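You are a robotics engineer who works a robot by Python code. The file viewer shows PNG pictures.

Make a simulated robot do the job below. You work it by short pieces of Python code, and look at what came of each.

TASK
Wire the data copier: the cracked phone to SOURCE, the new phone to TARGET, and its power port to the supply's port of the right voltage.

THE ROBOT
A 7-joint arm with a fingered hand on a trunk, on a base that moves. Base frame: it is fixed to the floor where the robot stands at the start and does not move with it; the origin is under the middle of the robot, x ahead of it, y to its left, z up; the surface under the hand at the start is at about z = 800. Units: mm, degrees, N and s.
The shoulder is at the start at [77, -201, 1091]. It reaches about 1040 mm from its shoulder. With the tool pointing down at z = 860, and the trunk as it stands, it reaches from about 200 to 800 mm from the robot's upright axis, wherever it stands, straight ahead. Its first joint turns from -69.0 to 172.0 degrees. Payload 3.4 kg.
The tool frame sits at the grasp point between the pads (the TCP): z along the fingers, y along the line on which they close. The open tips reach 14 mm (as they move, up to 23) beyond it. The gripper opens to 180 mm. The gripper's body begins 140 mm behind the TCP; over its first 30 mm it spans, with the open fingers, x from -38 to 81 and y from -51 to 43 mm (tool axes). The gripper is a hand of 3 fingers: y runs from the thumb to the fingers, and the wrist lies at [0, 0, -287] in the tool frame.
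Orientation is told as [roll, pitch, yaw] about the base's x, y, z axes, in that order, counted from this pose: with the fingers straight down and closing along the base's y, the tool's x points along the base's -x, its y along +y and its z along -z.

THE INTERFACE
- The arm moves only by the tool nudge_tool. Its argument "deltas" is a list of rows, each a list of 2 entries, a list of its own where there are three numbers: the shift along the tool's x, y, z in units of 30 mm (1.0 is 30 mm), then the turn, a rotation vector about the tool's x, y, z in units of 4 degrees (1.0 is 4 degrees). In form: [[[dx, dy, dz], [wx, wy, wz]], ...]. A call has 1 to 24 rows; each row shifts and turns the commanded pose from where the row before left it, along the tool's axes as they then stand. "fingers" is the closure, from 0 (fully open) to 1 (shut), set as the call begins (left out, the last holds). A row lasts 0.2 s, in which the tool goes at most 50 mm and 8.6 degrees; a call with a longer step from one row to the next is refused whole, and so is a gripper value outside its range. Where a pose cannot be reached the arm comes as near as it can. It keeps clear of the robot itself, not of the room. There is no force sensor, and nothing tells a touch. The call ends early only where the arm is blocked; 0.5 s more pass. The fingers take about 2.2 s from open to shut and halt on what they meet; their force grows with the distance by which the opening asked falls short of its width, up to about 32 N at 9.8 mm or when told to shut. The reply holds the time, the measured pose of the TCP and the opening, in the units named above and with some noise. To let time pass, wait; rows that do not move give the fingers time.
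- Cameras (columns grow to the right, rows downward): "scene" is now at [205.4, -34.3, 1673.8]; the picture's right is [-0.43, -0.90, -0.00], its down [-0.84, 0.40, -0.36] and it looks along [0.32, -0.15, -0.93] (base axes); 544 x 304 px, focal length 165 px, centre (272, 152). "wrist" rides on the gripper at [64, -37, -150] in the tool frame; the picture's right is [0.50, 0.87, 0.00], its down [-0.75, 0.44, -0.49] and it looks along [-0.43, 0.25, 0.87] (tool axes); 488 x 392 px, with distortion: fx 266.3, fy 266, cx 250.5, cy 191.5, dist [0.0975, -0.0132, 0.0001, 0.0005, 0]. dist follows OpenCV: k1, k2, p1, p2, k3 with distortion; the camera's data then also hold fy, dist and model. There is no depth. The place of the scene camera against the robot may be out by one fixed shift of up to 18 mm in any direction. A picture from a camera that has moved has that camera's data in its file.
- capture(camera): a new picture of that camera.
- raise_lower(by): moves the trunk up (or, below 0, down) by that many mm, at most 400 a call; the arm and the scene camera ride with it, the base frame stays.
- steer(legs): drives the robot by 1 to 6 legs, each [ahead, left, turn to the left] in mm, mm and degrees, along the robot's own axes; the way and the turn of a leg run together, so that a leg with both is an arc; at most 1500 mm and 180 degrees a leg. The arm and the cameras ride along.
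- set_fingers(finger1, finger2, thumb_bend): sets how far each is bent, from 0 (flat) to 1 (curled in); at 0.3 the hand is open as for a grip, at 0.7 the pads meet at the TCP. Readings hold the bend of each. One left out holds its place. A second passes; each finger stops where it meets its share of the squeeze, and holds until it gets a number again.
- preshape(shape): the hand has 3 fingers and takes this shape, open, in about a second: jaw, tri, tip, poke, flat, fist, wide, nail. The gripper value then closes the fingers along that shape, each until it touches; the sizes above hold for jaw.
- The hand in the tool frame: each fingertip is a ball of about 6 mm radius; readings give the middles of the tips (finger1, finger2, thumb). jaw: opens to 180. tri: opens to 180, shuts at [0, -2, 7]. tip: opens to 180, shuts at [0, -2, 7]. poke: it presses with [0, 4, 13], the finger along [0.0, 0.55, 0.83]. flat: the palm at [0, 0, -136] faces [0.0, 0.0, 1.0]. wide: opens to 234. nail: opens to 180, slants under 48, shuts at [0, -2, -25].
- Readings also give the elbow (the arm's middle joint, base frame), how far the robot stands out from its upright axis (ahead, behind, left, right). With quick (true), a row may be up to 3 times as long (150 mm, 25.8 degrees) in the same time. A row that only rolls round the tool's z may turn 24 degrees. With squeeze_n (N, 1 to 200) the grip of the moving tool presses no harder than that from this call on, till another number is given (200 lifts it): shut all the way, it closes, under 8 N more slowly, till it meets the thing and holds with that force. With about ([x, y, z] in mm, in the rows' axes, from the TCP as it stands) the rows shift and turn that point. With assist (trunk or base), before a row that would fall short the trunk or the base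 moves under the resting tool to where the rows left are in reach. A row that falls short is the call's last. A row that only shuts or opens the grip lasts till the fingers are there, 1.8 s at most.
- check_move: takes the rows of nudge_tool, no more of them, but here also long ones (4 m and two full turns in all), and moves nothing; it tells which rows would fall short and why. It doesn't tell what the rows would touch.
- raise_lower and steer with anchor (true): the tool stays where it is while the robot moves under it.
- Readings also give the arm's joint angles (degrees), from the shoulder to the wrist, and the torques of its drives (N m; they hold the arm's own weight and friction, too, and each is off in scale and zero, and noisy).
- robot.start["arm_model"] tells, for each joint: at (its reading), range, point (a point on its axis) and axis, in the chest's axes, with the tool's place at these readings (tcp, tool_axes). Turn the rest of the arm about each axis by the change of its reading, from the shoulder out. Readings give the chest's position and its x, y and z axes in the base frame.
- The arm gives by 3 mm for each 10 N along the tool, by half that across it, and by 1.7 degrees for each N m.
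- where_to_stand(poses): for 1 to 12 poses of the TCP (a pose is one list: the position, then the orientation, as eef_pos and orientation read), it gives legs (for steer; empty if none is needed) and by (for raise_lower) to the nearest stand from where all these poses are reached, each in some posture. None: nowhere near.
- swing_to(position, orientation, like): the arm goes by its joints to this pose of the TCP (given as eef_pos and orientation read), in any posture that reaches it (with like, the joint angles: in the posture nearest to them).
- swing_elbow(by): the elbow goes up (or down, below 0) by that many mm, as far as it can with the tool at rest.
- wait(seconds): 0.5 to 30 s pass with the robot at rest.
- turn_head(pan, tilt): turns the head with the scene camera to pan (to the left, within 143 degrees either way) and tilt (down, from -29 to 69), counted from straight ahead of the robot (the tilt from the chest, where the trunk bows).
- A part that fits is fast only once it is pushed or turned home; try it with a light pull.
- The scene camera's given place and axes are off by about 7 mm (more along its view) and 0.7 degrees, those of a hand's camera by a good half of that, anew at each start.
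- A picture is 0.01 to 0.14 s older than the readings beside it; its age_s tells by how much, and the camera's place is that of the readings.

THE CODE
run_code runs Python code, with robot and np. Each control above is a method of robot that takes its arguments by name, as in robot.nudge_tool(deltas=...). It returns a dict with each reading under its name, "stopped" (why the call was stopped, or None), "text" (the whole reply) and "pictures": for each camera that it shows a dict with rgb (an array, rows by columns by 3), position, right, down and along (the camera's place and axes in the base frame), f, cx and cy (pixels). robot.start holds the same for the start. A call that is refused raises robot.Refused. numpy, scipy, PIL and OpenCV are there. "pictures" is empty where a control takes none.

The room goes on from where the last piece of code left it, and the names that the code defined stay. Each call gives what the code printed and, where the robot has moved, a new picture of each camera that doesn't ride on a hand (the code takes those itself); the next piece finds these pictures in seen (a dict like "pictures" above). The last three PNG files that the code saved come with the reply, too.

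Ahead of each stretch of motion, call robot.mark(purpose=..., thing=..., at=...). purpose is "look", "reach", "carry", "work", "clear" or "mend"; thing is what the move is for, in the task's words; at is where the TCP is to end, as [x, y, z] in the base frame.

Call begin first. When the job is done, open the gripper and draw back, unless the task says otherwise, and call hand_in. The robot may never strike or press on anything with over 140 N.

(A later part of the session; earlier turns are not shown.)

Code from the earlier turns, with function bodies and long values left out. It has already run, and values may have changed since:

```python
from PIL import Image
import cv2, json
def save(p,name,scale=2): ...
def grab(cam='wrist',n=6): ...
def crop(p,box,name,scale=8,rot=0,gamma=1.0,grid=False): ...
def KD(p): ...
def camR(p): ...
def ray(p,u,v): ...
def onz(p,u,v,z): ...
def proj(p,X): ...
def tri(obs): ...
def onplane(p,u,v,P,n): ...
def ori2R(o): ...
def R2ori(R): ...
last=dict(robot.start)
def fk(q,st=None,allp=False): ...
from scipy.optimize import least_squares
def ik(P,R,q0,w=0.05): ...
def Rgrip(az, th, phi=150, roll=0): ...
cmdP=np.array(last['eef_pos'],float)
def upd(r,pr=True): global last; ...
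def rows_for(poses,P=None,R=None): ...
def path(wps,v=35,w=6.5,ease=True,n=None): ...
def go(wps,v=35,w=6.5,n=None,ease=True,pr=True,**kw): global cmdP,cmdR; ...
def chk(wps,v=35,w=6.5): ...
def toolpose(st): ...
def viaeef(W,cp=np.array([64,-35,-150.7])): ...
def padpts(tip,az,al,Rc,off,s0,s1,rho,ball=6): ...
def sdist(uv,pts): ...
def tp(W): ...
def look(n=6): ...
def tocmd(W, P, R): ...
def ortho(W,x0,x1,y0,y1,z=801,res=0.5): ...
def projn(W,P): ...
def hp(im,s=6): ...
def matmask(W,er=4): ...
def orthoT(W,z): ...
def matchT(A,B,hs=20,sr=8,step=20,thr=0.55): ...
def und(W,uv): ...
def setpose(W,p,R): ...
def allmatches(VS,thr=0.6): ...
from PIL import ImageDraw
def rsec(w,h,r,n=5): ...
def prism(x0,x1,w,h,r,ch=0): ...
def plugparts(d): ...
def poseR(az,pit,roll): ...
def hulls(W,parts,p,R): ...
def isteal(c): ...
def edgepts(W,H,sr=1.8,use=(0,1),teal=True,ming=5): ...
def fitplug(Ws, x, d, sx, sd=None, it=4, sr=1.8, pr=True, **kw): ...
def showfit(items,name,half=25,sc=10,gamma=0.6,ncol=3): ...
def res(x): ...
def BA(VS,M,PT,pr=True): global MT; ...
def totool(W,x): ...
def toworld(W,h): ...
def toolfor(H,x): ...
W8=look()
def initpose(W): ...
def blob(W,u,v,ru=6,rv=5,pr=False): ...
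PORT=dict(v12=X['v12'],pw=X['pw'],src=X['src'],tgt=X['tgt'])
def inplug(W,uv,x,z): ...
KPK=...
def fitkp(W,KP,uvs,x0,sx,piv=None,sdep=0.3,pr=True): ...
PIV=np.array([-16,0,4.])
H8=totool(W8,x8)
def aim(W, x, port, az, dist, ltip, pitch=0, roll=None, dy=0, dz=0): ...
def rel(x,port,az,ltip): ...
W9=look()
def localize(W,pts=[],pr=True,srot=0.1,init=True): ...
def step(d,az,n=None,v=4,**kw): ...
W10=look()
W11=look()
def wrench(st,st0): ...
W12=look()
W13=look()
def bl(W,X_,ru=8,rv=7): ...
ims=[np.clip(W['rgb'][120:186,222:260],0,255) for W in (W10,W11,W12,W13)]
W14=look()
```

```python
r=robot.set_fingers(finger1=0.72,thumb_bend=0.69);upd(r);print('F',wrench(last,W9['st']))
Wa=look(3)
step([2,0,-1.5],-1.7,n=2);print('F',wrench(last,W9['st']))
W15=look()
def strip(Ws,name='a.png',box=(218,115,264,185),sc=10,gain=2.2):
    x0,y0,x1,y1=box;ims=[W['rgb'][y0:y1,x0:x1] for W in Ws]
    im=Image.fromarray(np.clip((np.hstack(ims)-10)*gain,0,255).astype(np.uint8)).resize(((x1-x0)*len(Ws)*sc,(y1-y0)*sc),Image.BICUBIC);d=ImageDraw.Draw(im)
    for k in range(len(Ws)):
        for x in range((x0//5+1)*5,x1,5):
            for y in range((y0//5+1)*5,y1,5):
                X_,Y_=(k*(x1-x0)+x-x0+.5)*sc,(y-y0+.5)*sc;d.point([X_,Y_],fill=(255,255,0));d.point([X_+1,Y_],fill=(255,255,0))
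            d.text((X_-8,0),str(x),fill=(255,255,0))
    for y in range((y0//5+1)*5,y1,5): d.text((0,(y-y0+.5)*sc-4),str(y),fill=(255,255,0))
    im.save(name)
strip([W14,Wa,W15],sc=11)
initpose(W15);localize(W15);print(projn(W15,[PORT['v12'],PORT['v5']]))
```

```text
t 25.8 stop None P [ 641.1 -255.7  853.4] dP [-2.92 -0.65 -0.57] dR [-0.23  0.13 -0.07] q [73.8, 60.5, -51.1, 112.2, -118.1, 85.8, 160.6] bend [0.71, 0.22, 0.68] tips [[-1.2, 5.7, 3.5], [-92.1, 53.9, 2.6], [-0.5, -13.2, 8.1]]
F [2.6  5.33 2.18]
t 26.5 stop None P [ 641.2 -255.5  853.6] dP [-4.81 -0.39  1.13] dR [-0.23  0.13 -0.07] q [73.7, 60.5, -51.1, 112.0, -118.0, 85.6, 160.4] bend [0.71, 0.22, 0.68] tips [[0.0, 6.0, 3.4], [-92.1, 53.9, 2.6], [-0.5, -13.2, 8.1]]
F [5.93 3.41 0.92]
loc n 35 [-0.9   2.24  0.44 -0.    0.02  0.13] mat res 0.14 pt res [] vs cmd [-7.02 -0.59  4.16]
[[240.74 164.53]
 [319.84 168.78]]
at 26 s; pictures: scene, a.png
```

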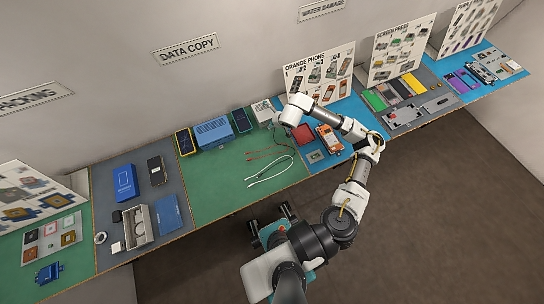

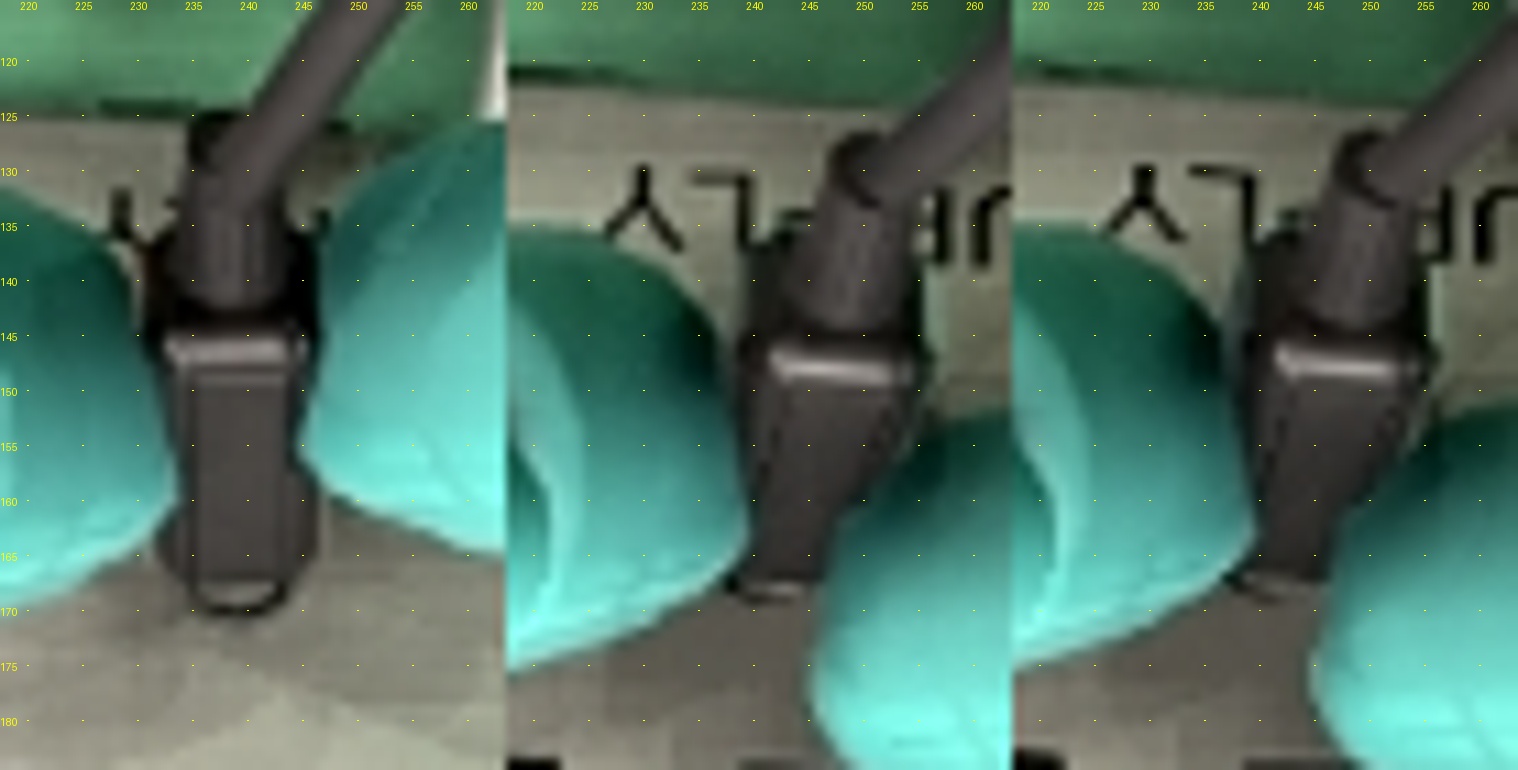

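```python
robot.mark(purpose='mend',thing='power cable plug',at=(cmdP+[-10,0,-4]).tolist())
r=robot.set_fingers(finger1=0.64,thumb_bend=0.64);upd(r);print('F',wrench(last,W9['st']))
W16=look();initpose(W16);localize(W16);print(projn(W16,[PORT['v12'],PORT['v5']]))
strip([W16],box=(190,105,300,200),sc=12)
```

```text
t 27.7 stop None P [ 644.3 -253.8  853.3] dP [-1.71  1.31  0.83] dR [-0.03  0.13  0.02] q [73.5, 60.4, -51.1, 111.8, -118.2, 85.2, 160.4] bend [0.64, 0.22, 0.64] tips [[18.1, 10.0, 7.0], [-92.1, 53.9, 2.6], [-0.1, -21.1, 7.9]]
F [-2.16 -0.84  2.62]
loc n 30 [-0.45  2.95 -1.54  0.03  0.08  0.21] mat res 0.22 pt res [] vs cmd [-2.91  1.47  1.34]
[[237.55 164.28]
 [318.94 168.37]]
at 28 s; pictures: scene, a.png
```

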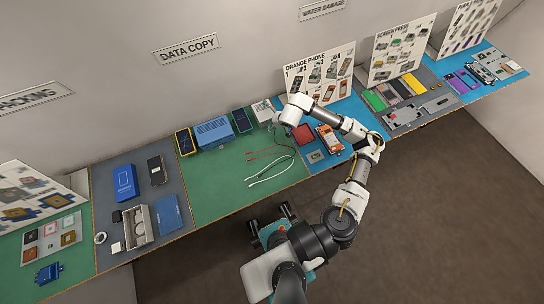

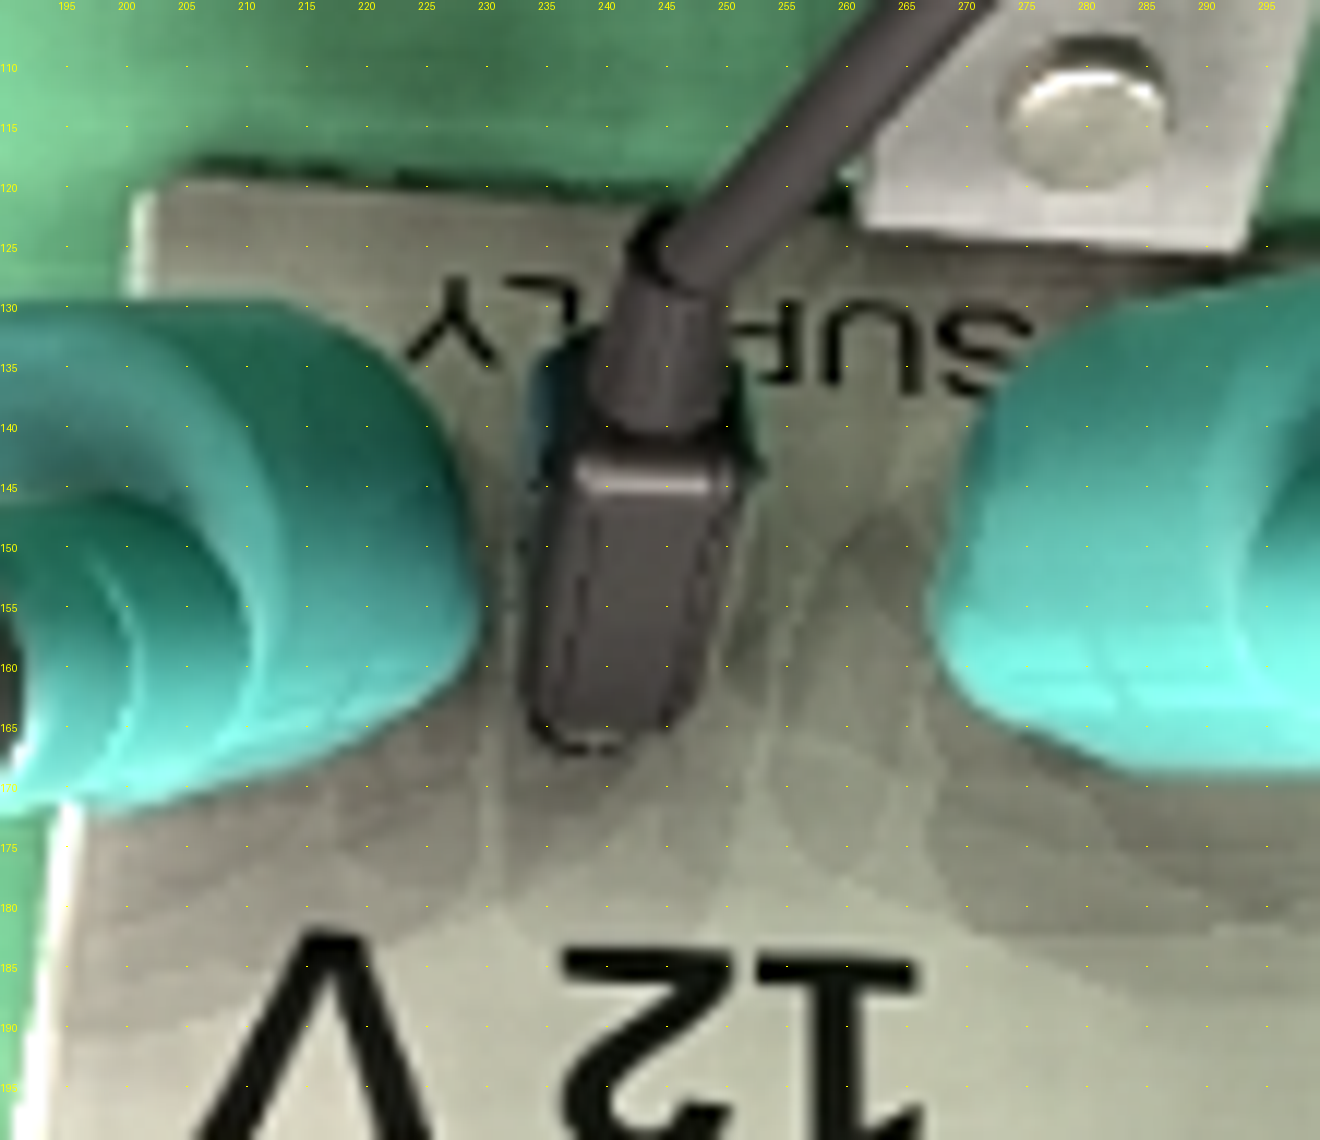

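```python
def faceimg(W,P0,az,y0,y1,z0,z1,res=0.3):
    R=poseR(az,0,0);ys=np.arange(y1,y0,-res);zs=np.arange(z1,z0,-res);Z,Y=np.meshgrid(zs,ys,indexing='ij')
    Pw=P0+Y[...,None]*R[:,1]+Z[...,None]*R[:,2];uv=projn(W,Pw.reshape(-1,3)).reshape(*Y.shape,2).astype(np.float32)
    return cv2.remap(W['rgb'].astype(np.float32),uv[...,0],uv[...,1],cv2.INTER_CUBIC),Pw
def facematch(W,V,P0,az,cs,hs=7,sr=4,res=0.3,thr=0.85,pr=False):
    out=[];R=poseR(az,0,0)
    for y,z in cs:
        a,Pa=faceimg(V,P0,az,y-hs,y+hs,z-hs,z+hs,res);b,Pb=faceimg(W,P0,az,y-hs-sr,y+hs+sr,z-hs-sr,z+hs+sr,res)
        a=cv2.GaussianBlur(a.mean(2),(0,0),1.5);b=cv2.GaussianBlur(b.mean(2),(0,0),2.0)
        c=cv2.matchTemplate(b,a,cv2.TM_CCOEFF_NORMED);k,l=np.unravel_index(c.argmax(),c.shape)
        if pr: print(y,z,c.max())
        if c[k,l]<thr or k in(0,c.shape[0]-1) or l in(0,c.shape[1]-1): continue
        dk=0.5*(c[k-1,l]-c[k+1,l])/(c[k-1,l]-2*c[k,l]+c[k+1,l]);dl=0.5*(c[k,l-1]-c[k,l+1])/(c[k,l-1]-2*c[k,l]+c[k,l+1])
        sh=Pb[0,0]-(l+dl)*res*R[:,1]-(k+dk)*res*R[:,2]-Pa[0,0];Xw=P0+y*R[:,1]+z*R[:,2]
        out.append((Xw,projn(W,Xw+sh)[0]))
    return out
CS=[(-12,21),(3,21),(13,21),(46,21),(63,21)]
for W in (W9,W10,W11,W12,W13,W14,W15,W16):
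    initpose(W);localize(W,pr=False);localize(W,facematch(W,W8,PORT['v12'],-1.7,CS,hs=9),init=False);print(projn(W,PORT['v12']))
def fitin(W,KP,uvs,port,az,d0,roll0=0,pr=True,sroll=10):
    # plug whose axis runs through the port's mouth; returns gap between body and face
    idx=[i for i,u in enumerate(uvs) if u is not None];uv=np.array([uvs[i] for i in idx])
    def mk(y):
        R=poseR(az+y[1],y[2],y[3]);return np.r_[port+poseR(az,0,0)@[0,y[4],y[5]]-R[:,0]*y[0],az+y[1],y[2],y[3]]
    def f(y):
        x=mk(y);return np.r_[((projn(W,KP[idx]@poseR(*x[3:]).T+x[:3])-uv)/0.3).ravel(),y[1:3]/8,(y[3]-roll0)/sroll,y[4:]/0.25]
    s=least_squares(f,[d0,0,0,roll0,0,0])
    if pr: print('gap,yaw,pitch,roll,dy,dz',s.x,'res',(s.fun[:2*len(idx)]*.3).round(2))
    return mk(s.x)
for W,uv in ((W11,[(240.2,173.4),(241.2,154.7),(241.3,137.5),None]),(W12,[(240.3,171.7),(239.8,152.7),(239.8,135),None]),(W13,[(240,168.8),(238.5,147.3),(237.8,128.7),None]),(W14,[(239,167.2),(238.8,146),(238.7,127.7),None]),(W16,[(239.8,166.2),(243.5,144.6),(245.7,125.3),None])):
    x=fitin(W,KPK,uv,PORT['v12'],-1.7,4)
    P,R=tp(W);Rq=poseR(*x[3:]);print('   tips in plug frame',[Rq.T@(P+R@np.array(W['st']['fingertips'][i])-x[:3]) for i in(0,2)])
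x16=x
```

```text
loc n 89 [-0.56 -0.1   1.04  0.03 -0.1  -0.11] mat res 0.19 pt res [[-0.05, -0.08], [0.03, 0.1], [-0.02, 0.14], [0.0, -0.04], [-0.01, 0.06]] vs cmd [-4.37  1.28  2.66]
[[238.41 183.36]]
loc n 82 [-0.02  0.21 -0.16 -0.06 -0.01 -0.06] mat res 0.22 pt res [[0.0, -0.05], [0.01, 0.04], [-0.02, 0.09], [0.06, -0.07], [0.04, 0.03]] vs cmd [-3.78  1.52  2.52]
[[239.25 177.05]]
loc n 65 [ 0.    0.22 -0.35 -0.05 -0.02  0.02] mat res 0.22 pt res [[0.01, -0.1], [0.0, 0.06], [-0.04, 0.05], [0.02, -0.09], [0.09, 0.01]] vs cmd [-6.17  1.19  2.82]
[[240.17 173.79]]
loc n 45 [ 0.46  0.03 -1.15 -0.03  0.09  0.18] mat res 0.19 pt res [[0.01, -0.21], [-0.02, 0.03], [-0.03, 0.03], [0.03, -0.08], [0.08, -0.03]] vs cmd [-6.97  1.15  3.22]
[[240.53 170.85]]
loc n 52 [ 0.07  0.23 -0.7  -0.13  0.03 -0.02] mat res 0.18 pt res [[0.04, -0.1], [0.06, -0.02], [0.02, 0.09], [-0.01, -0.01], [0.0, 0.06]] vs cmd [-8.56  1.15  2.93]
[[240.81 168.55]]
loc n 48 [ 0.33  0.   -0.89 -0.02  0.06  0.16] mat res 0.16 pt res [[0.13, -0.07], [0.08, 0.05], [-0.01, 0.0], [-0.13, -0.06], [-0.09, -0.03]] vs cmd [-7.8   0.53  2.63]
[[239.14 167.02]]
loc n 34 [ 0.3   0.26 -0.38 -0.01  0.02 -0.02] mat res 0.14 pt res [[0.05, 0.01]] vs cmd [-6.7  -0.28  3.8 ]
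[[240.27 164.66]]
loc n 30 [-0.49 -0.32  0.94  0.02 -0.03 -0.09] mat res 0.22 pt res [[-0.09, -0.02], [0.11, 0.03], [-0.1, 0.09], [0.03, -0.11], [0.08, 0.02]] vs cmd [-3.43  1.05  2.24]
[[238.26 163.62]]
gap,yaw,pitch,roll,dy,dz [ 8.76  1.51 -2.39 -1.92 -0.08 -0.  ] res [ 0.14  0.01 -0.14  0.02  0.07 -0.02]
   tips in plug frame [array([-15.91,   9.51,   3.33]), array([-16.8 ,  -9.69,   2.89])]
gap,yaw,pitch,roll,dy,dz [ 6.94  3.27 -2.35  0.04  0.01  0.01] res [-0.03  0.02  0.03 -0.12 -0.01  0.09]
   tips in plug frame [array([-15.85,   9.75,   3.83]), array([-15.76,  -9.14,   3.76])]
gap,yaw,pitch,roll,dy,dz [ 6.88  5.16  0.57  0.58 -0.06  0.01] res [ 0.08 -0.01 -0.07 -0.01  0.04  0.01]
   tips in plug frame [array([-13.77,   9.87,   1.66]), array([-12.43,  -9.84,   3.33])]
gap,yaw,pitch,roll,dy,dz [ 7.19  2.45 -0.91 -1.15 -0.01 -0.01] res [ 0.01 -0.01 -0.02  0.14  0.02 -0.11]
   tips in plug frame [array([-14.07,   8.32,   2.1 ]), array([-10.99,  -9.64,   3.32])]
gap,yaw,pitch,roll,dy,dz [ 4.52 -3.6  -0.35 -4.01  0.2   0.04] res [-0.27 -0.04  0.22 -0.11 -0.13  0.1 ]
   tips in plug frame [array([-12.88,  21.25,   3.96]), array([ -7.23, -14.21,   0.89])]
at 28 s; pictures: none, as the robot has not moved
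```

```python
MID=np.array([5.1,-3.2,7.5])
Rq=Rgrip(-1.7,30);G=PORT['v12']+poseR(-1.7,0,0)@[-4.5-22.5,0.3,0.7]
tgt=tocmd(W16,G-Rq@MID,Rq);print(tgt[0]-cmdP)
go([tgt],v=6)
st0=last
r=robot.set_fingers(finger1=0.685,thumb_bend=0.685);upd(r);print('F',wrench(last,st0))
W17=look();initpose(W17);localize(W17,pr=False);localize(W17,facematch(W17,W8,PORT['v12'],-1.7,CS,hs=9),init=False);print(projn(W17,PORT['v12']))
strip([W17],box=(200,120,290,205),sc=13)
```

```text
[-16.54  -4.5   -3.94]
t 29.2 stop None P [ 628.8 -258.   849.5] dP [-0.67  1.61  0.97] dR [0.18 0.08 0.32] q [73.2, 60.8, -51.0, 114.1, -118.8, 87.9, 165.8] bend [0.64, 0.22, 0.64] tips [[18.1, 10.0, 7.0], [-92.1, 53.9, 2.6], [-0.1, -21.1, 7.9]]
t 31.1 stop None P [ 628.3 -258.   849.4] dP [-1.17  1.61  0.87] dR [0.09 0.27 0.24] q [73.1, 60.8, -51.0, 114.0, -118.7, 88.0, 165.7] bend [0.68, 0.22, 0.68] tips [[9.6, 5.7, 8.0], [-92.1, 53.9, 2.6], [-0.1, -10.9, 7.3]]
F [ 2.64 -0.94  1.  ]
loc n 53 [-0.2   0.03  0.31  0.01 -0.05 -0.02] mat res 0.25 pt res [[-0.01, -0.06], [0.07, 0.08], [-0.02, 0.09], [-0.04, -0.1], [0.0, 0.04]] vs cmd [-4.06  1.9   1.86]
[[245.68 184.07]]
at 31 s; pictures: scene, a.png
```

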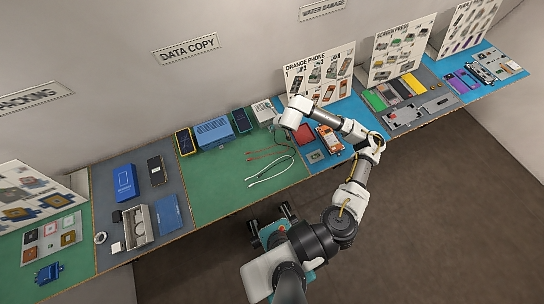

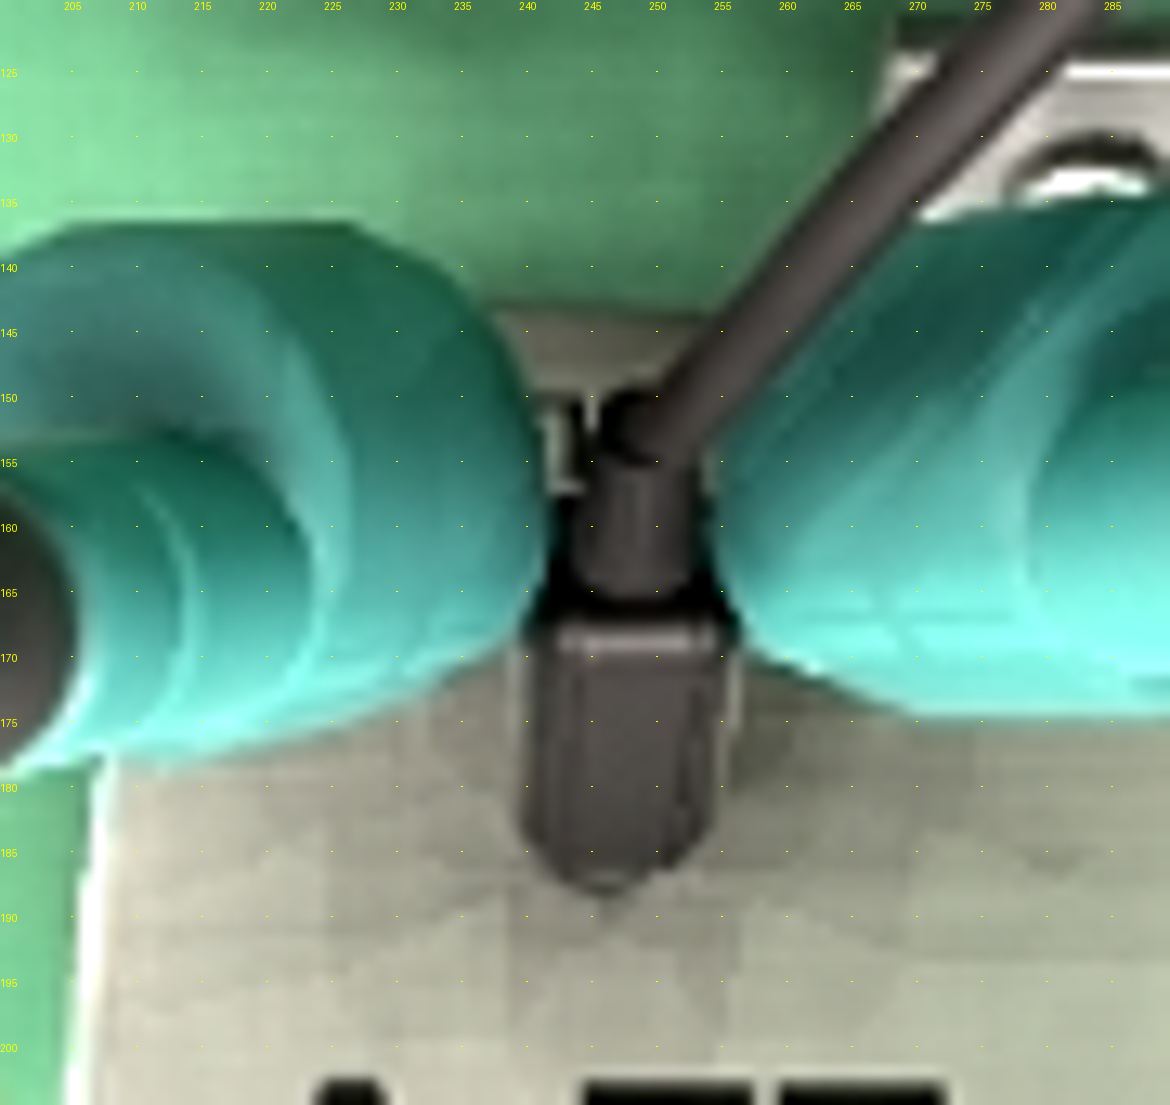

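```python
x=fitin(W17,KPK,[(246.8,186.5),(248,168.7),(248.5,152.2),None],PORT['v12'],-1.7,4)
robot.mark(purpose='work',thing='power cable plug into the supply 12 V port',at=(cmdP+poseR(-1.7,0,0)@[9,0,0]).tolist())
step([8,-0.9,0],-1.7,n=4);print('F',wrench(last,st0))
def lookat(port,az,V,cs,pr=True,hs=9):
    W=look();initpose(W);localize(W,pr=False);localize(W,facematch(W,V,port,az,cs,hs=hs),init=False,pr=pr);print('port px',projn(W,port)[0]);return W
W18=lookat(PORT['v12'],-1.7,W8,CS)
strip([W18],box=(200,120,290,205),sc=13)
```

```text
gap,yaw,pitch,roll,dy,dz [ 5.13 -2.73 -1.49 -4.44  0.14  0.01] res [-0.2  -0.01  0.15 -0.   -0.08  0.  ]
t 32.2 stop None P [ 634.8 -258.9  850.5] dP [-2.64  1.84  1.97] dR [0.03 0.18 0.04] q [73.4, 60.1, -51.0, 112.8, -119.1, 88.2, 165.3] bend [0.68, 0.22, 0.68] tips [[10.4, 3.7, 7.4], [-92.1, 53.9, 2.6], [0.0, -11.8, 7.0]]
F [ 5.88 -0.61  0.16]
loc n 36 [ 0.25  0.07 -0.67 -0.03  0.04  0.08] mat res 0.23 pt res [[0.02, -0.16], [0.0, 0.05], [-0.05, 0.08], [-0.02, -0.1], [0.07, -0.0]] vs cmd [-6.08  2.12  3.16]
port px [246.78 177.8 ]
at 32 s; pictures: scene, a.png
```

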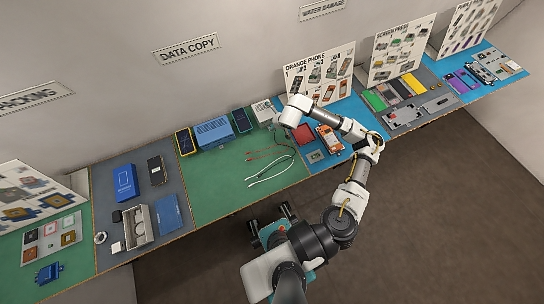

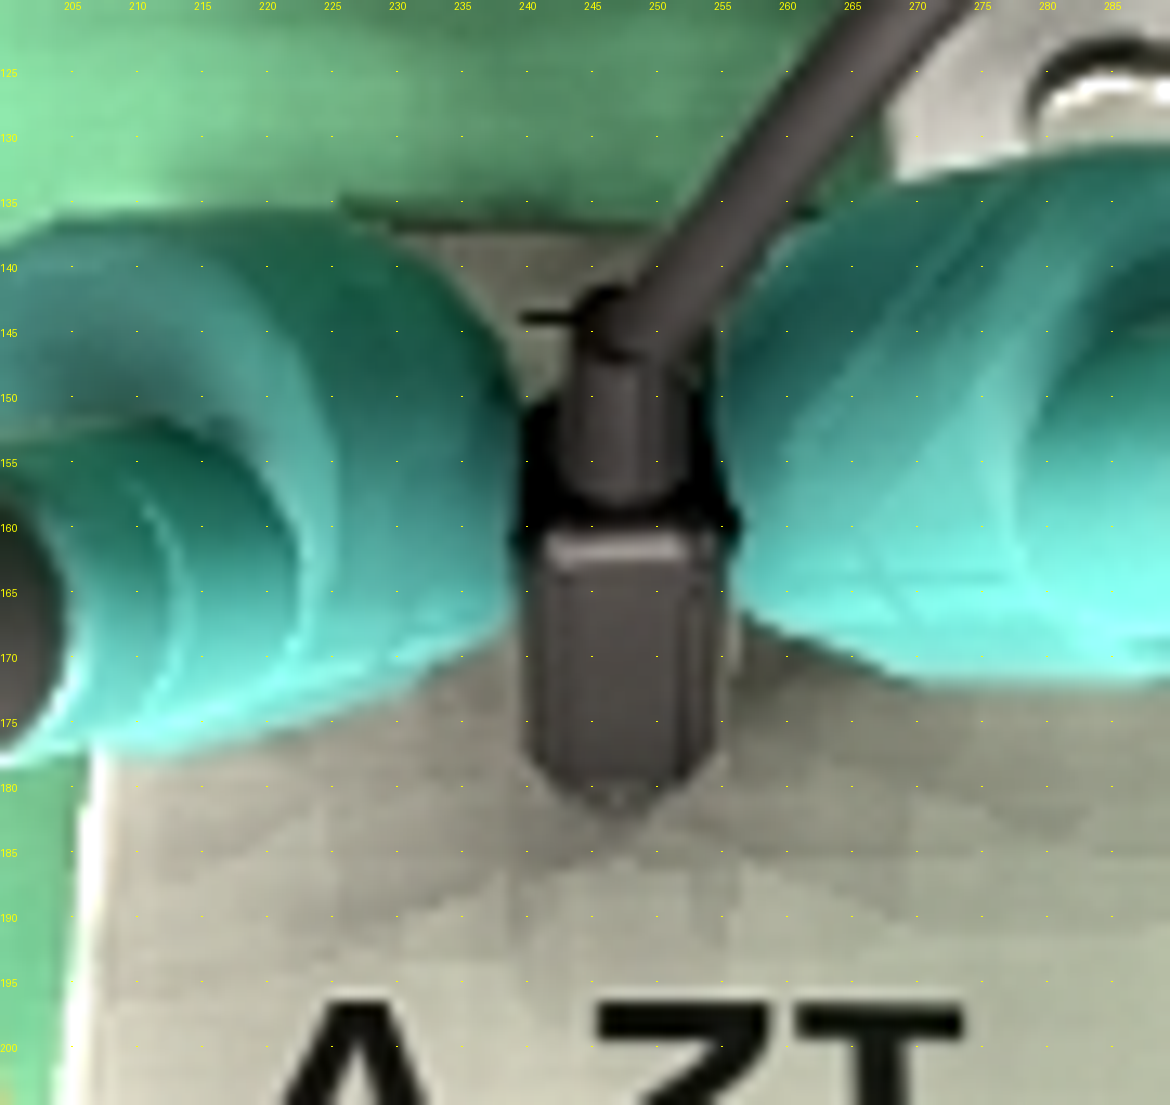

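```python
x=fitin(W18,KPK,[(247.2,180.4),(247,161.8),(247.3,144.3),None],PORT['v12'],-1.7,4)
def tipsin(W,x):
    P,R=tp(W);Rq=poseR(x[3],x[4],0);print('   tips in plug frame',[Rq.T@(P+R@np.array(W['st']['fingertips'][i])-x[:3]) for i in(0,2)])
tipsin(W18,x);tipsin(W17,x)
step([-8.5,0,-0.3],-1.7,n=2);st0=last
r=robot.set_fingers(finger1=0.705,thumb_bend=0.705);upd(r);print('F',wrench(last,st0))
W19=lookat(PORT['v12'],-1.7,W8,CS);tipsin(W19,x)
strip([W19],box=(200,120,290,205),sc=13)
```

```text
gap,yaw,pitch,roll,dy,dz [ 4.79 -0.48 -2.   -0.77  0.12  0.01] res [-0.19  0.02  0.16 -0.15 -0.09  0.11]
   tips in plug frame [array([-18.07,   8.7 ,   0.33]), array([-17.02,  -9.91,   1.34])]
   tips in plug frame [array([-22.28,  10.76,  -0.78]), array([-22.34,  -8.47,  -0.17])]
t 33.1 stop None P [ 631.  -260.3  849.7] dP [2.06 0.19 1.47] dR [-0.07 -0.11 -0.22] q [73.0, 60.9, -50.7, 114.2, -119.3, 88.0, 166.0] bend [0.68, 0.22, 0.68] tips [[8.9, 7.8, 6.8], [-92.1, 53.9, 2.6], [0.1, -9.9, 6.9]]
t 34.4 stop None P [ 628.4 -259.2  850.1] dP [-0.54  1.29  1.87] dR [-0.08  0.02 -0.26] q [73.0, 60.9, -50.7, 114.3, -119.2, 88.1, 166.2] bend [0.67, 0.22, 0.7] tips [[7.9, 7.7, 10.4], [-92.1, 53.9, 2.6], [-0.3, -7.4, 8.1]]
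F [ 2.43  0.73 -1.02]
loc n 35 [ 0.18  0.43 -0.18  0.03 -0.07  0.01] mat res 0.19 pt res [[-0.03, -0.05], [0.03, 0.08], [-0.0, 0.02], [-0.03, -0.07], [0.08, 0.01]] vs cmd [-2.68  1.1   2.95]
port px [248.33 182.34]
   tips in plug frame [array([-17.92,   9.99,  -0.7 ]), array([-19.45,  -7.19,   1.02])]
at 34 s; pictures: scene, a.png
```

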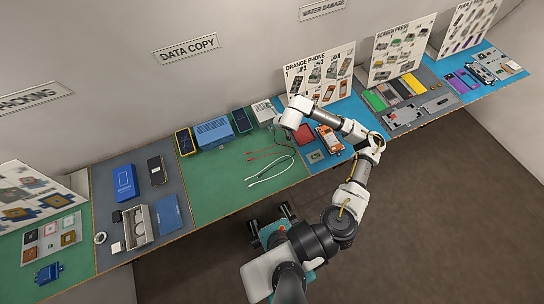

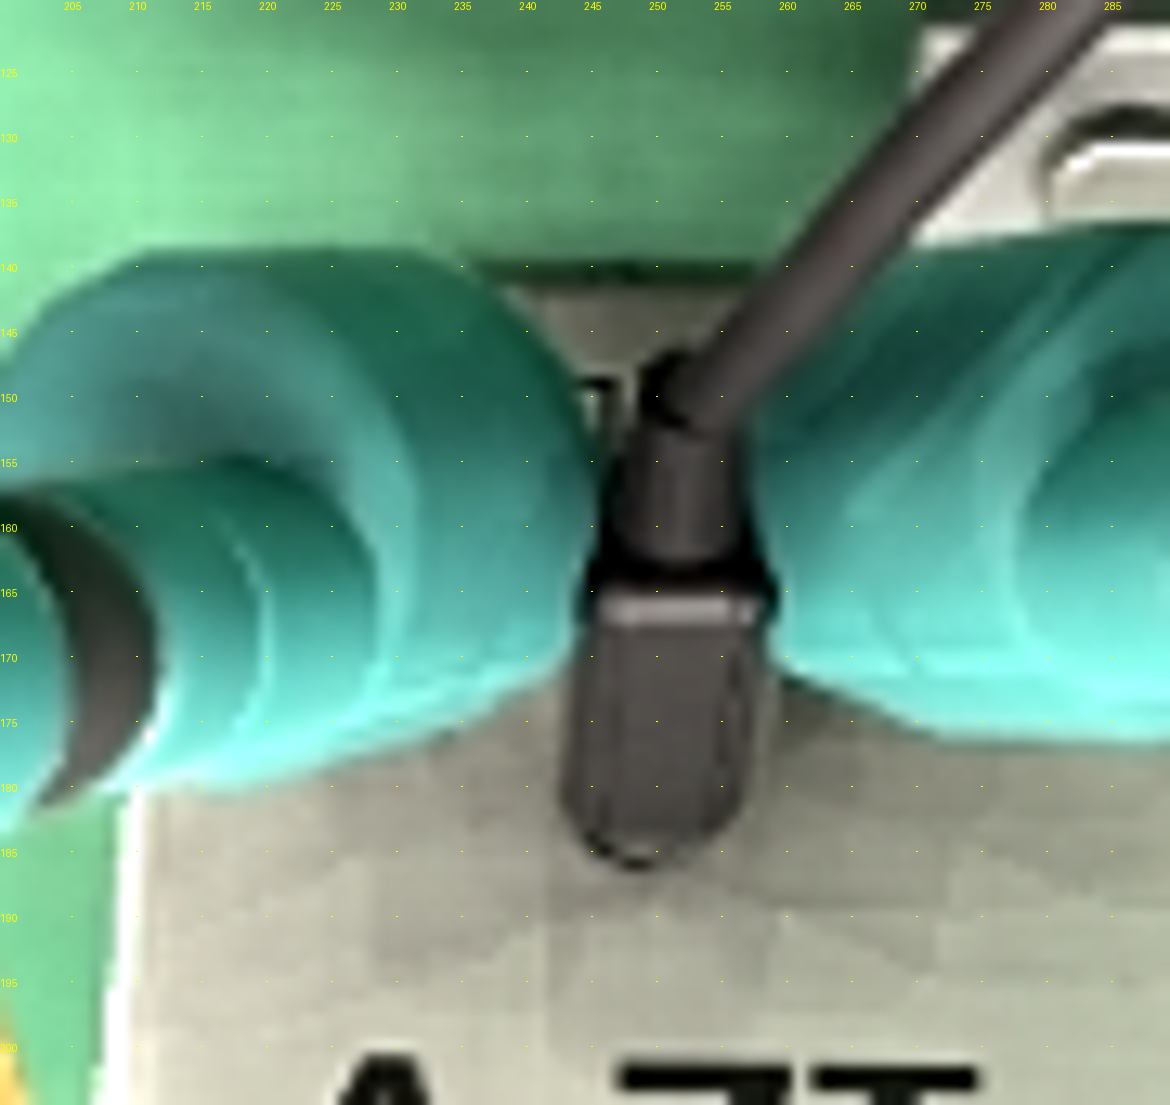

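```python
step([7,-1.2,-0.3],-1.7,n=4);print('F',wrench(last,st0))
W20=lookat(PORT['v12'],-1.7,W8,CS);tipsin(W20,x)
strip([W20],box=(200,120,290,205),sc=13)
```

```text
t 35.4 stop None P [ 631.8 -259.7  848.6] dP [-4.11  2.2   0.67] dR [ 0.09  0.27 -0.06] q [73.1, 60.5, -50.8, 113.4, -119.1, 88.2, 165.6] bend [0.67, 0.22, 0.7] tips [[10.4, 6.0, 10.6], [-92.1, 53.9, 2.6], [0.9, -9.4, 9.1]]
F [10.74  0.7  -1.64]
loc n 38 [-0.39 -0.18  0.51 -0.01 -0.03 -0.04] mat res 0.21 pt res [[-0.07, -0.04], [0.04, 0.07], [-0.01, 0.04], [-0.01, -0.06], [0.08, 0.04]] vs cmd [-7.7   2.45  2.26]
port px [248.16 182.11]
   tips in plug frame [array([-18.46,   9.8 ,  -3.37]), array([-18.67,  -8.29,  -1.84])]
at 35 s; pictures: scene, a.png
```

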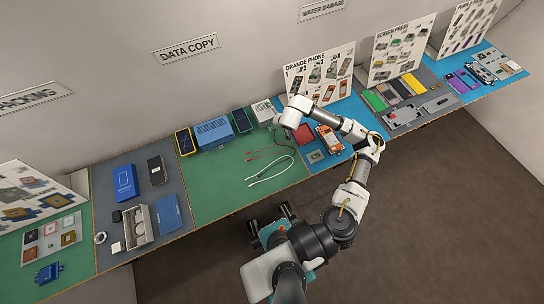

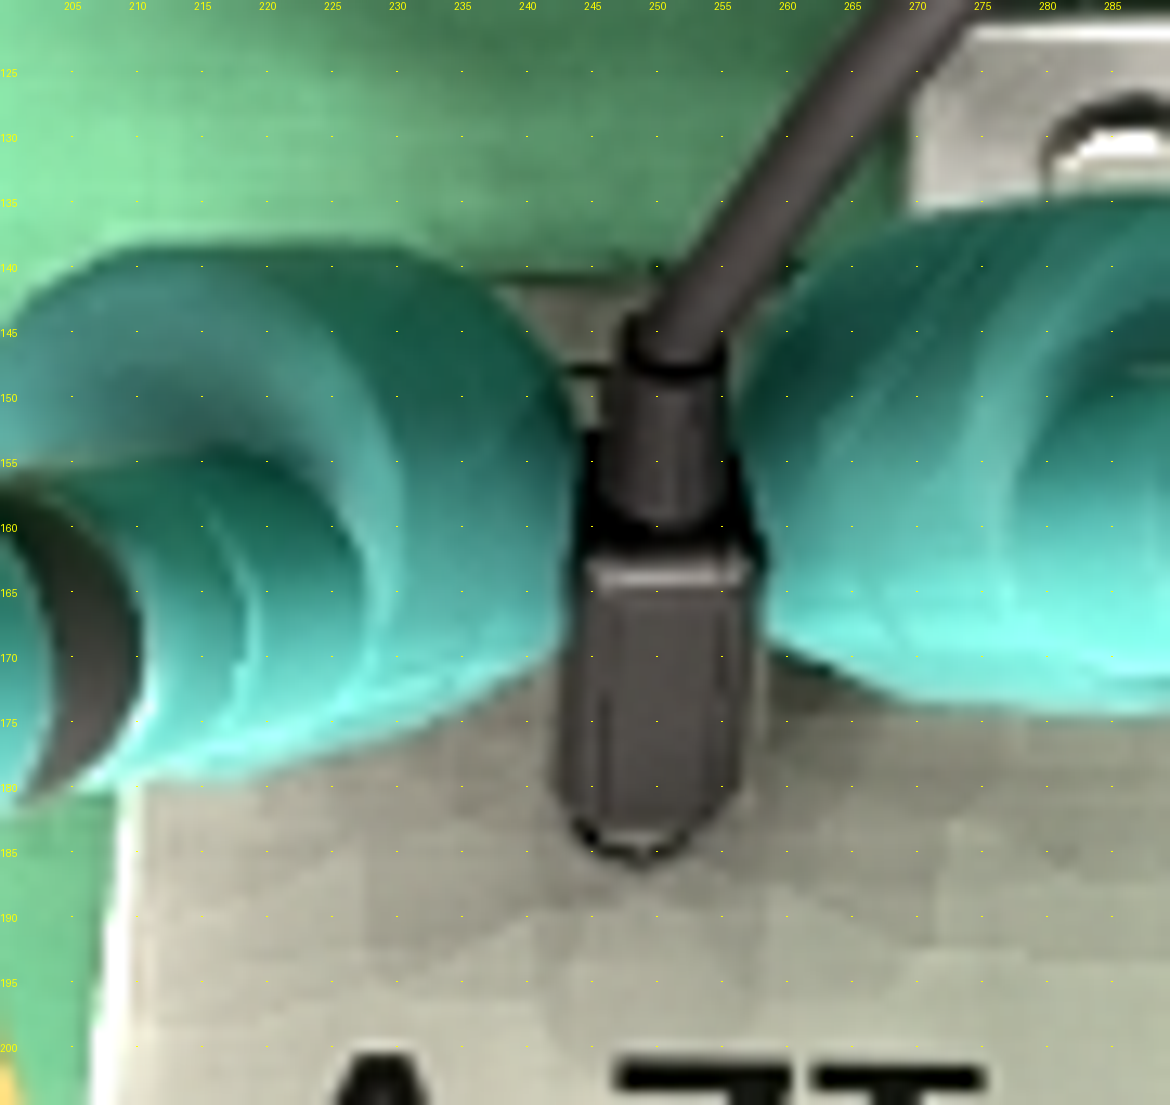

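```python
x20=fitin(W20,KPK,[(249.2,183.1),(250.8,163.8),(251.2,145.7),None],PORT['v12'],-1.7,4)
step([3,-1.2,2.0],-1.7,n=3);print('F',wrench(last,st0))
W21=lookat(PORT['v12'],-1.7,W8,CS);tipsin(W21,x)
strip([W21],box=(200,120,290,205),sc=13)
```

```text
gap,yaw,pitch,roll,dy,dz [ 6.44 -2.68  0.61 -4.16  0.07  0.04] res [-0.09  0.03  0.04 -0.37 -0.02  0.3 ]
t 36.5 stop None P [ 633.2 -261.9  850.7] dP [-5.67  1.29  0.77] dR [-0.19  0.34 -0.19] q [73.3, 60.3, -50.7, 112.8, -118.9, 88.5, 165.1] bend [0.67, 0.22, 0.7] tips [[11.5, 3.6, 10.7], [-92.1, 53.9, 2.6], [-0.4, -9.9, 8.9]]
F [13.94  1.84 -0.56]
loc n 36 [ 0.15  0.11 -0.61 -0.02  0.01  0.1 ] mat res 0.26 pt res [[-0.06, -0.16], [0.03, 0.02], [-0.01, 0.05], [-0.01, -0.0], [0.16, -0.04]] vs cmd [-8.38  1.94  1.82]
port px [250.72 178.49]
   tips in plug frame [array([-17.97,   6.51,  -2.97]), array([-15.76, -11.11,   0.44])]
at 37 s; pictures: scene, a.png
```

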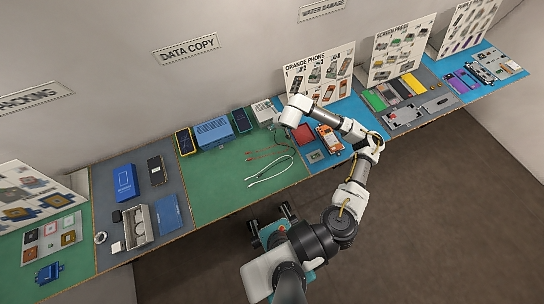

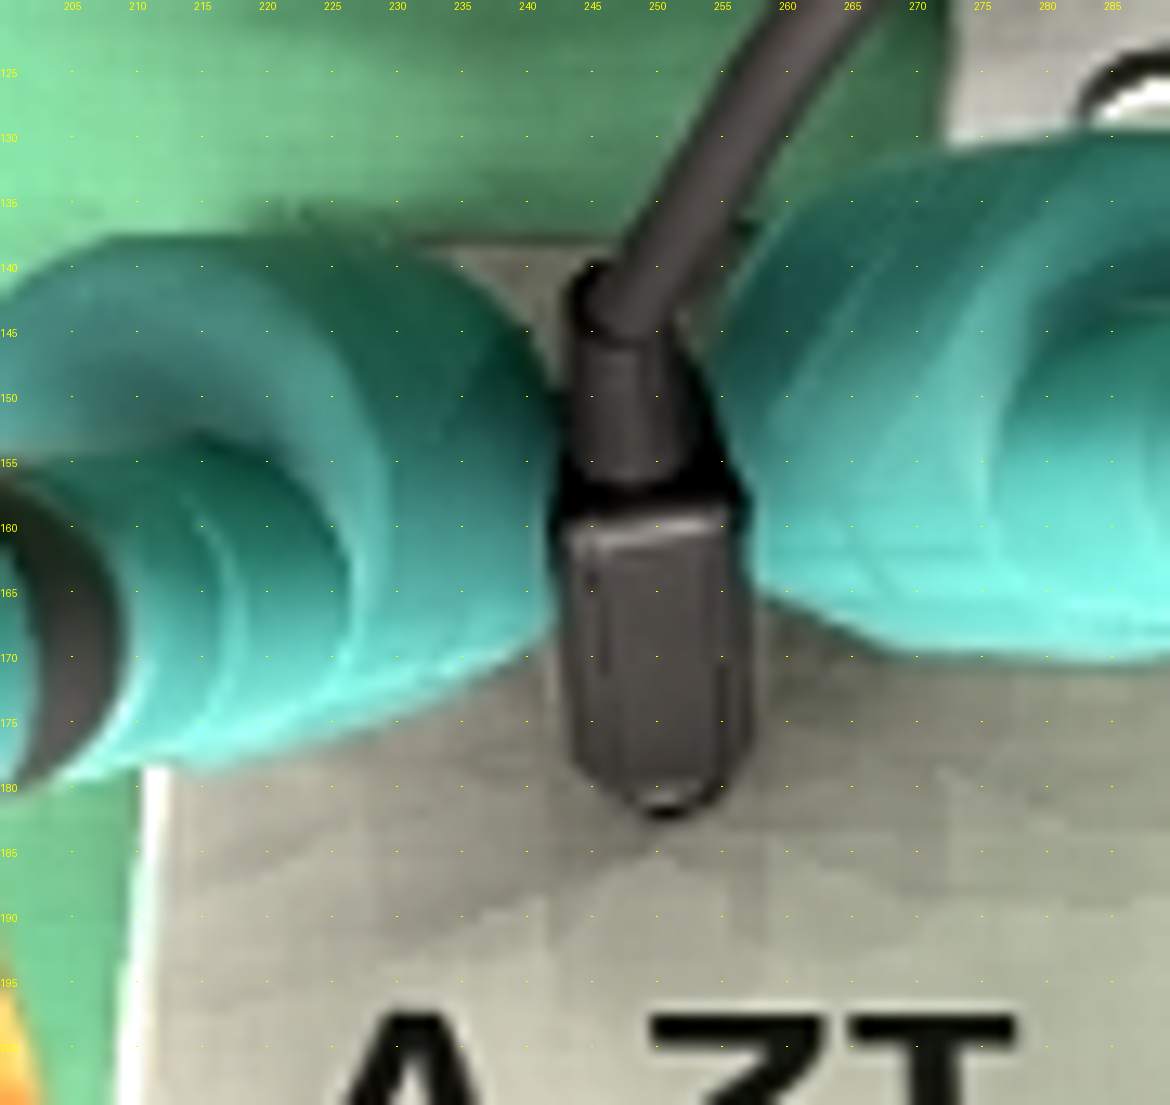

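```python
step([5,1.0,1.0],-1.7,n=3);print('F',wrench(last,st0))
W22=lookat(PORT['v12'],-1.7,W8,CS);tipsin(W22,x)
strip([W22],box=(200,120,290,205),sc=13)
```

```text
t 37.5 stop None P [ 636.1 -259.7  852.4] dP [-7.8   2.64  1.47] dR [-0.15  0.56 -0.23] q [73.6, 59.7, -50.8, 112.0, -119.0, 88.8, 164.8] bend [0.67, 0.22, 0.7] tips [[14.0, 1.3, 10.6], [-92.1, 53.9, 2.6], [-0.4, -9.9, 8.9]]
F [15.71  1.98 -1.15]
loc n 41 [-0.08 -0.08 -1.12 -0.21  0.11  0.09] mat res 0.25 pt res [[0.01, -0.03], [0.03, 0.07], [0.0, 0.03], [-0.11, -0.09], [0.01, -0.03]] vs cmd [-10.02   1.03   2.08]
port px [250.69 174.07]
   tips in plug frame [array([-17.43,   5.83,  -3.27]), array([-12.38, -11.03,   1.82])]
at 37 s; pictures: scene, a.png
```

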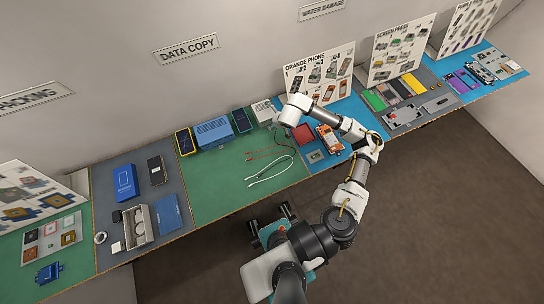

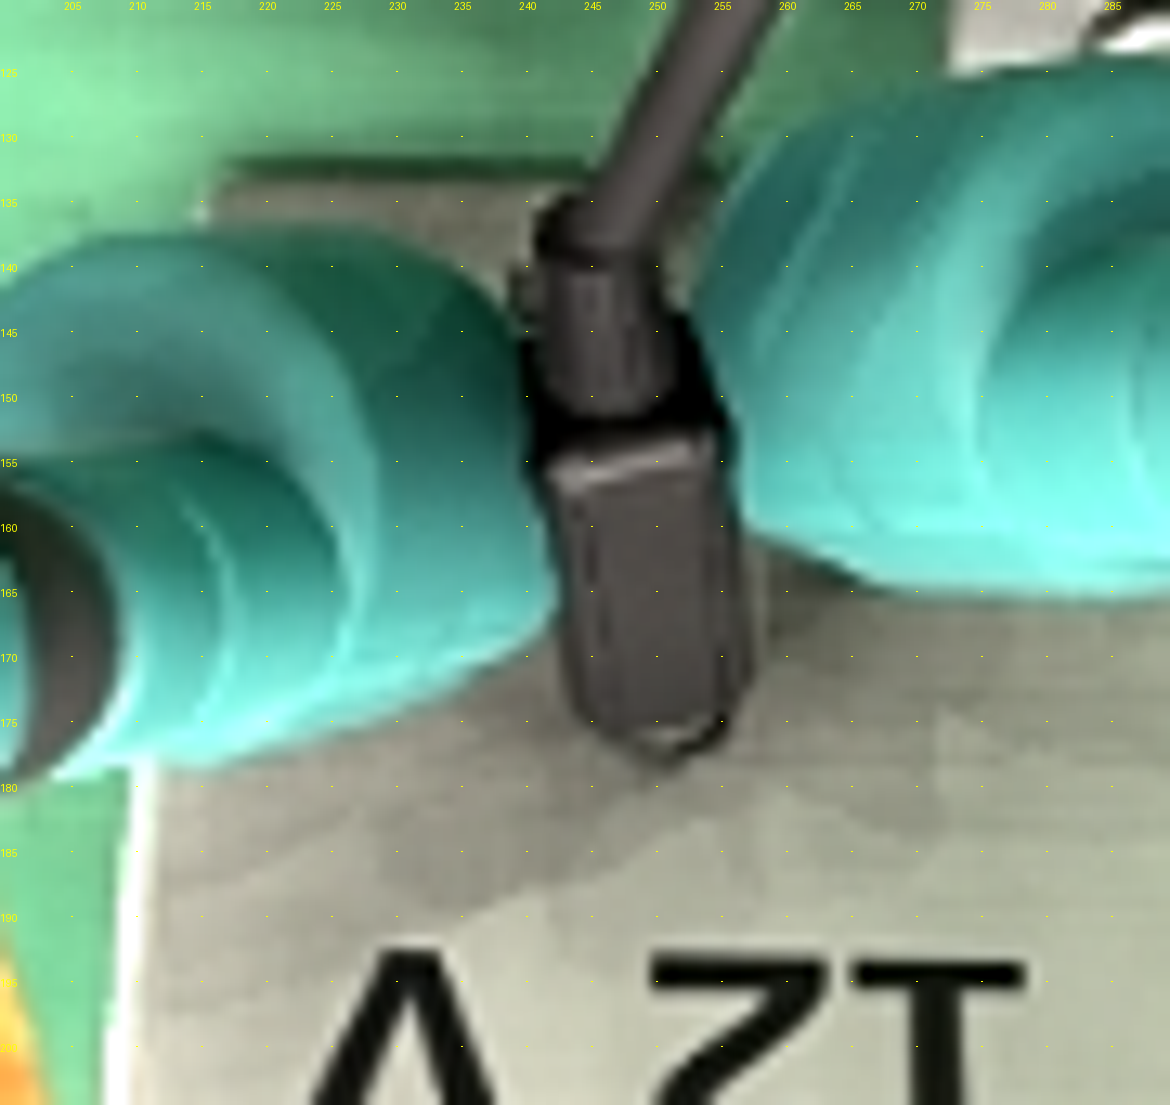

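```python
x22=fitin(W22,KPK,[(249.8,175.6),(247.6,155.3),(245,137.5),None],PORT['v12'],-1.7,4)
robot.mark(purpose='mend',thing='power cable plug',at=(cmdP+[-35,22,0]).tolist())
step([-13,0,-1.5],-1.7,n=3);print('F',wrench(last,st0))
r=robot.set_fingers(finger1=0.62,thumb_bend=0.655);upd(r);print('F',wrench(last,st0))
W23=lookat(PORT['v12'],-1.7,W8,CS)
strip([W23],box=(200,120,290,205),sc=13)
```

```text
gap,yaw,pitch,roll,dy,dz [ 5.83  4.7  -0.9  -3.61 -0.23  0.03] res [ 0.36 -0.05 -0.34  0.06  0.2  -0.04]
t 38.4 stop None P [ 631.9 -261.5  850.2] dP [1.   0.45 0.77] dR [ 0.01 -0.16 -0.18] q [73.0, 60.7, -50.5, 113.9, -119.4, 88.2, 165.9] bend [0.66, 0.22, 0.7] tips [[12.3, 6.2, 11.1], [-92.1, 53.9, 2.6], [-0.7, -6.6, 7.7]]
F [-2.12  2.26 -0.78]
t 39.4 stop None P [ 629.  -260.   850.1] dP [-1.9   1.95  0.67] dR [-0.01 -0.03 -0.12] q [72.9, 60.9, -50.4, 114.1, -119.1, 88.3, 165.9] bend [0.62, 0.22, 0.64] tips [[22.3, 11.9, 7.7], [-92.1, 53.9, 2.6], [-0.1, -18.3, 7.5]]
F [ 3.86  0.4  -0.87]
loc n 31 [ 0.34 -0.02 -0.94 -0.05  0.09  0.12] mat res 0.21 pt res [[-0.01, -0.11], [-0.02, 0.07], [-0.04, 0.05], [0.03, -0.17], [0.1, -0.02]] vs cmd [-4.15  1.82  2.54]
port px [249.28 180.86]
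at 39 s; pictures: scene, a.png
```

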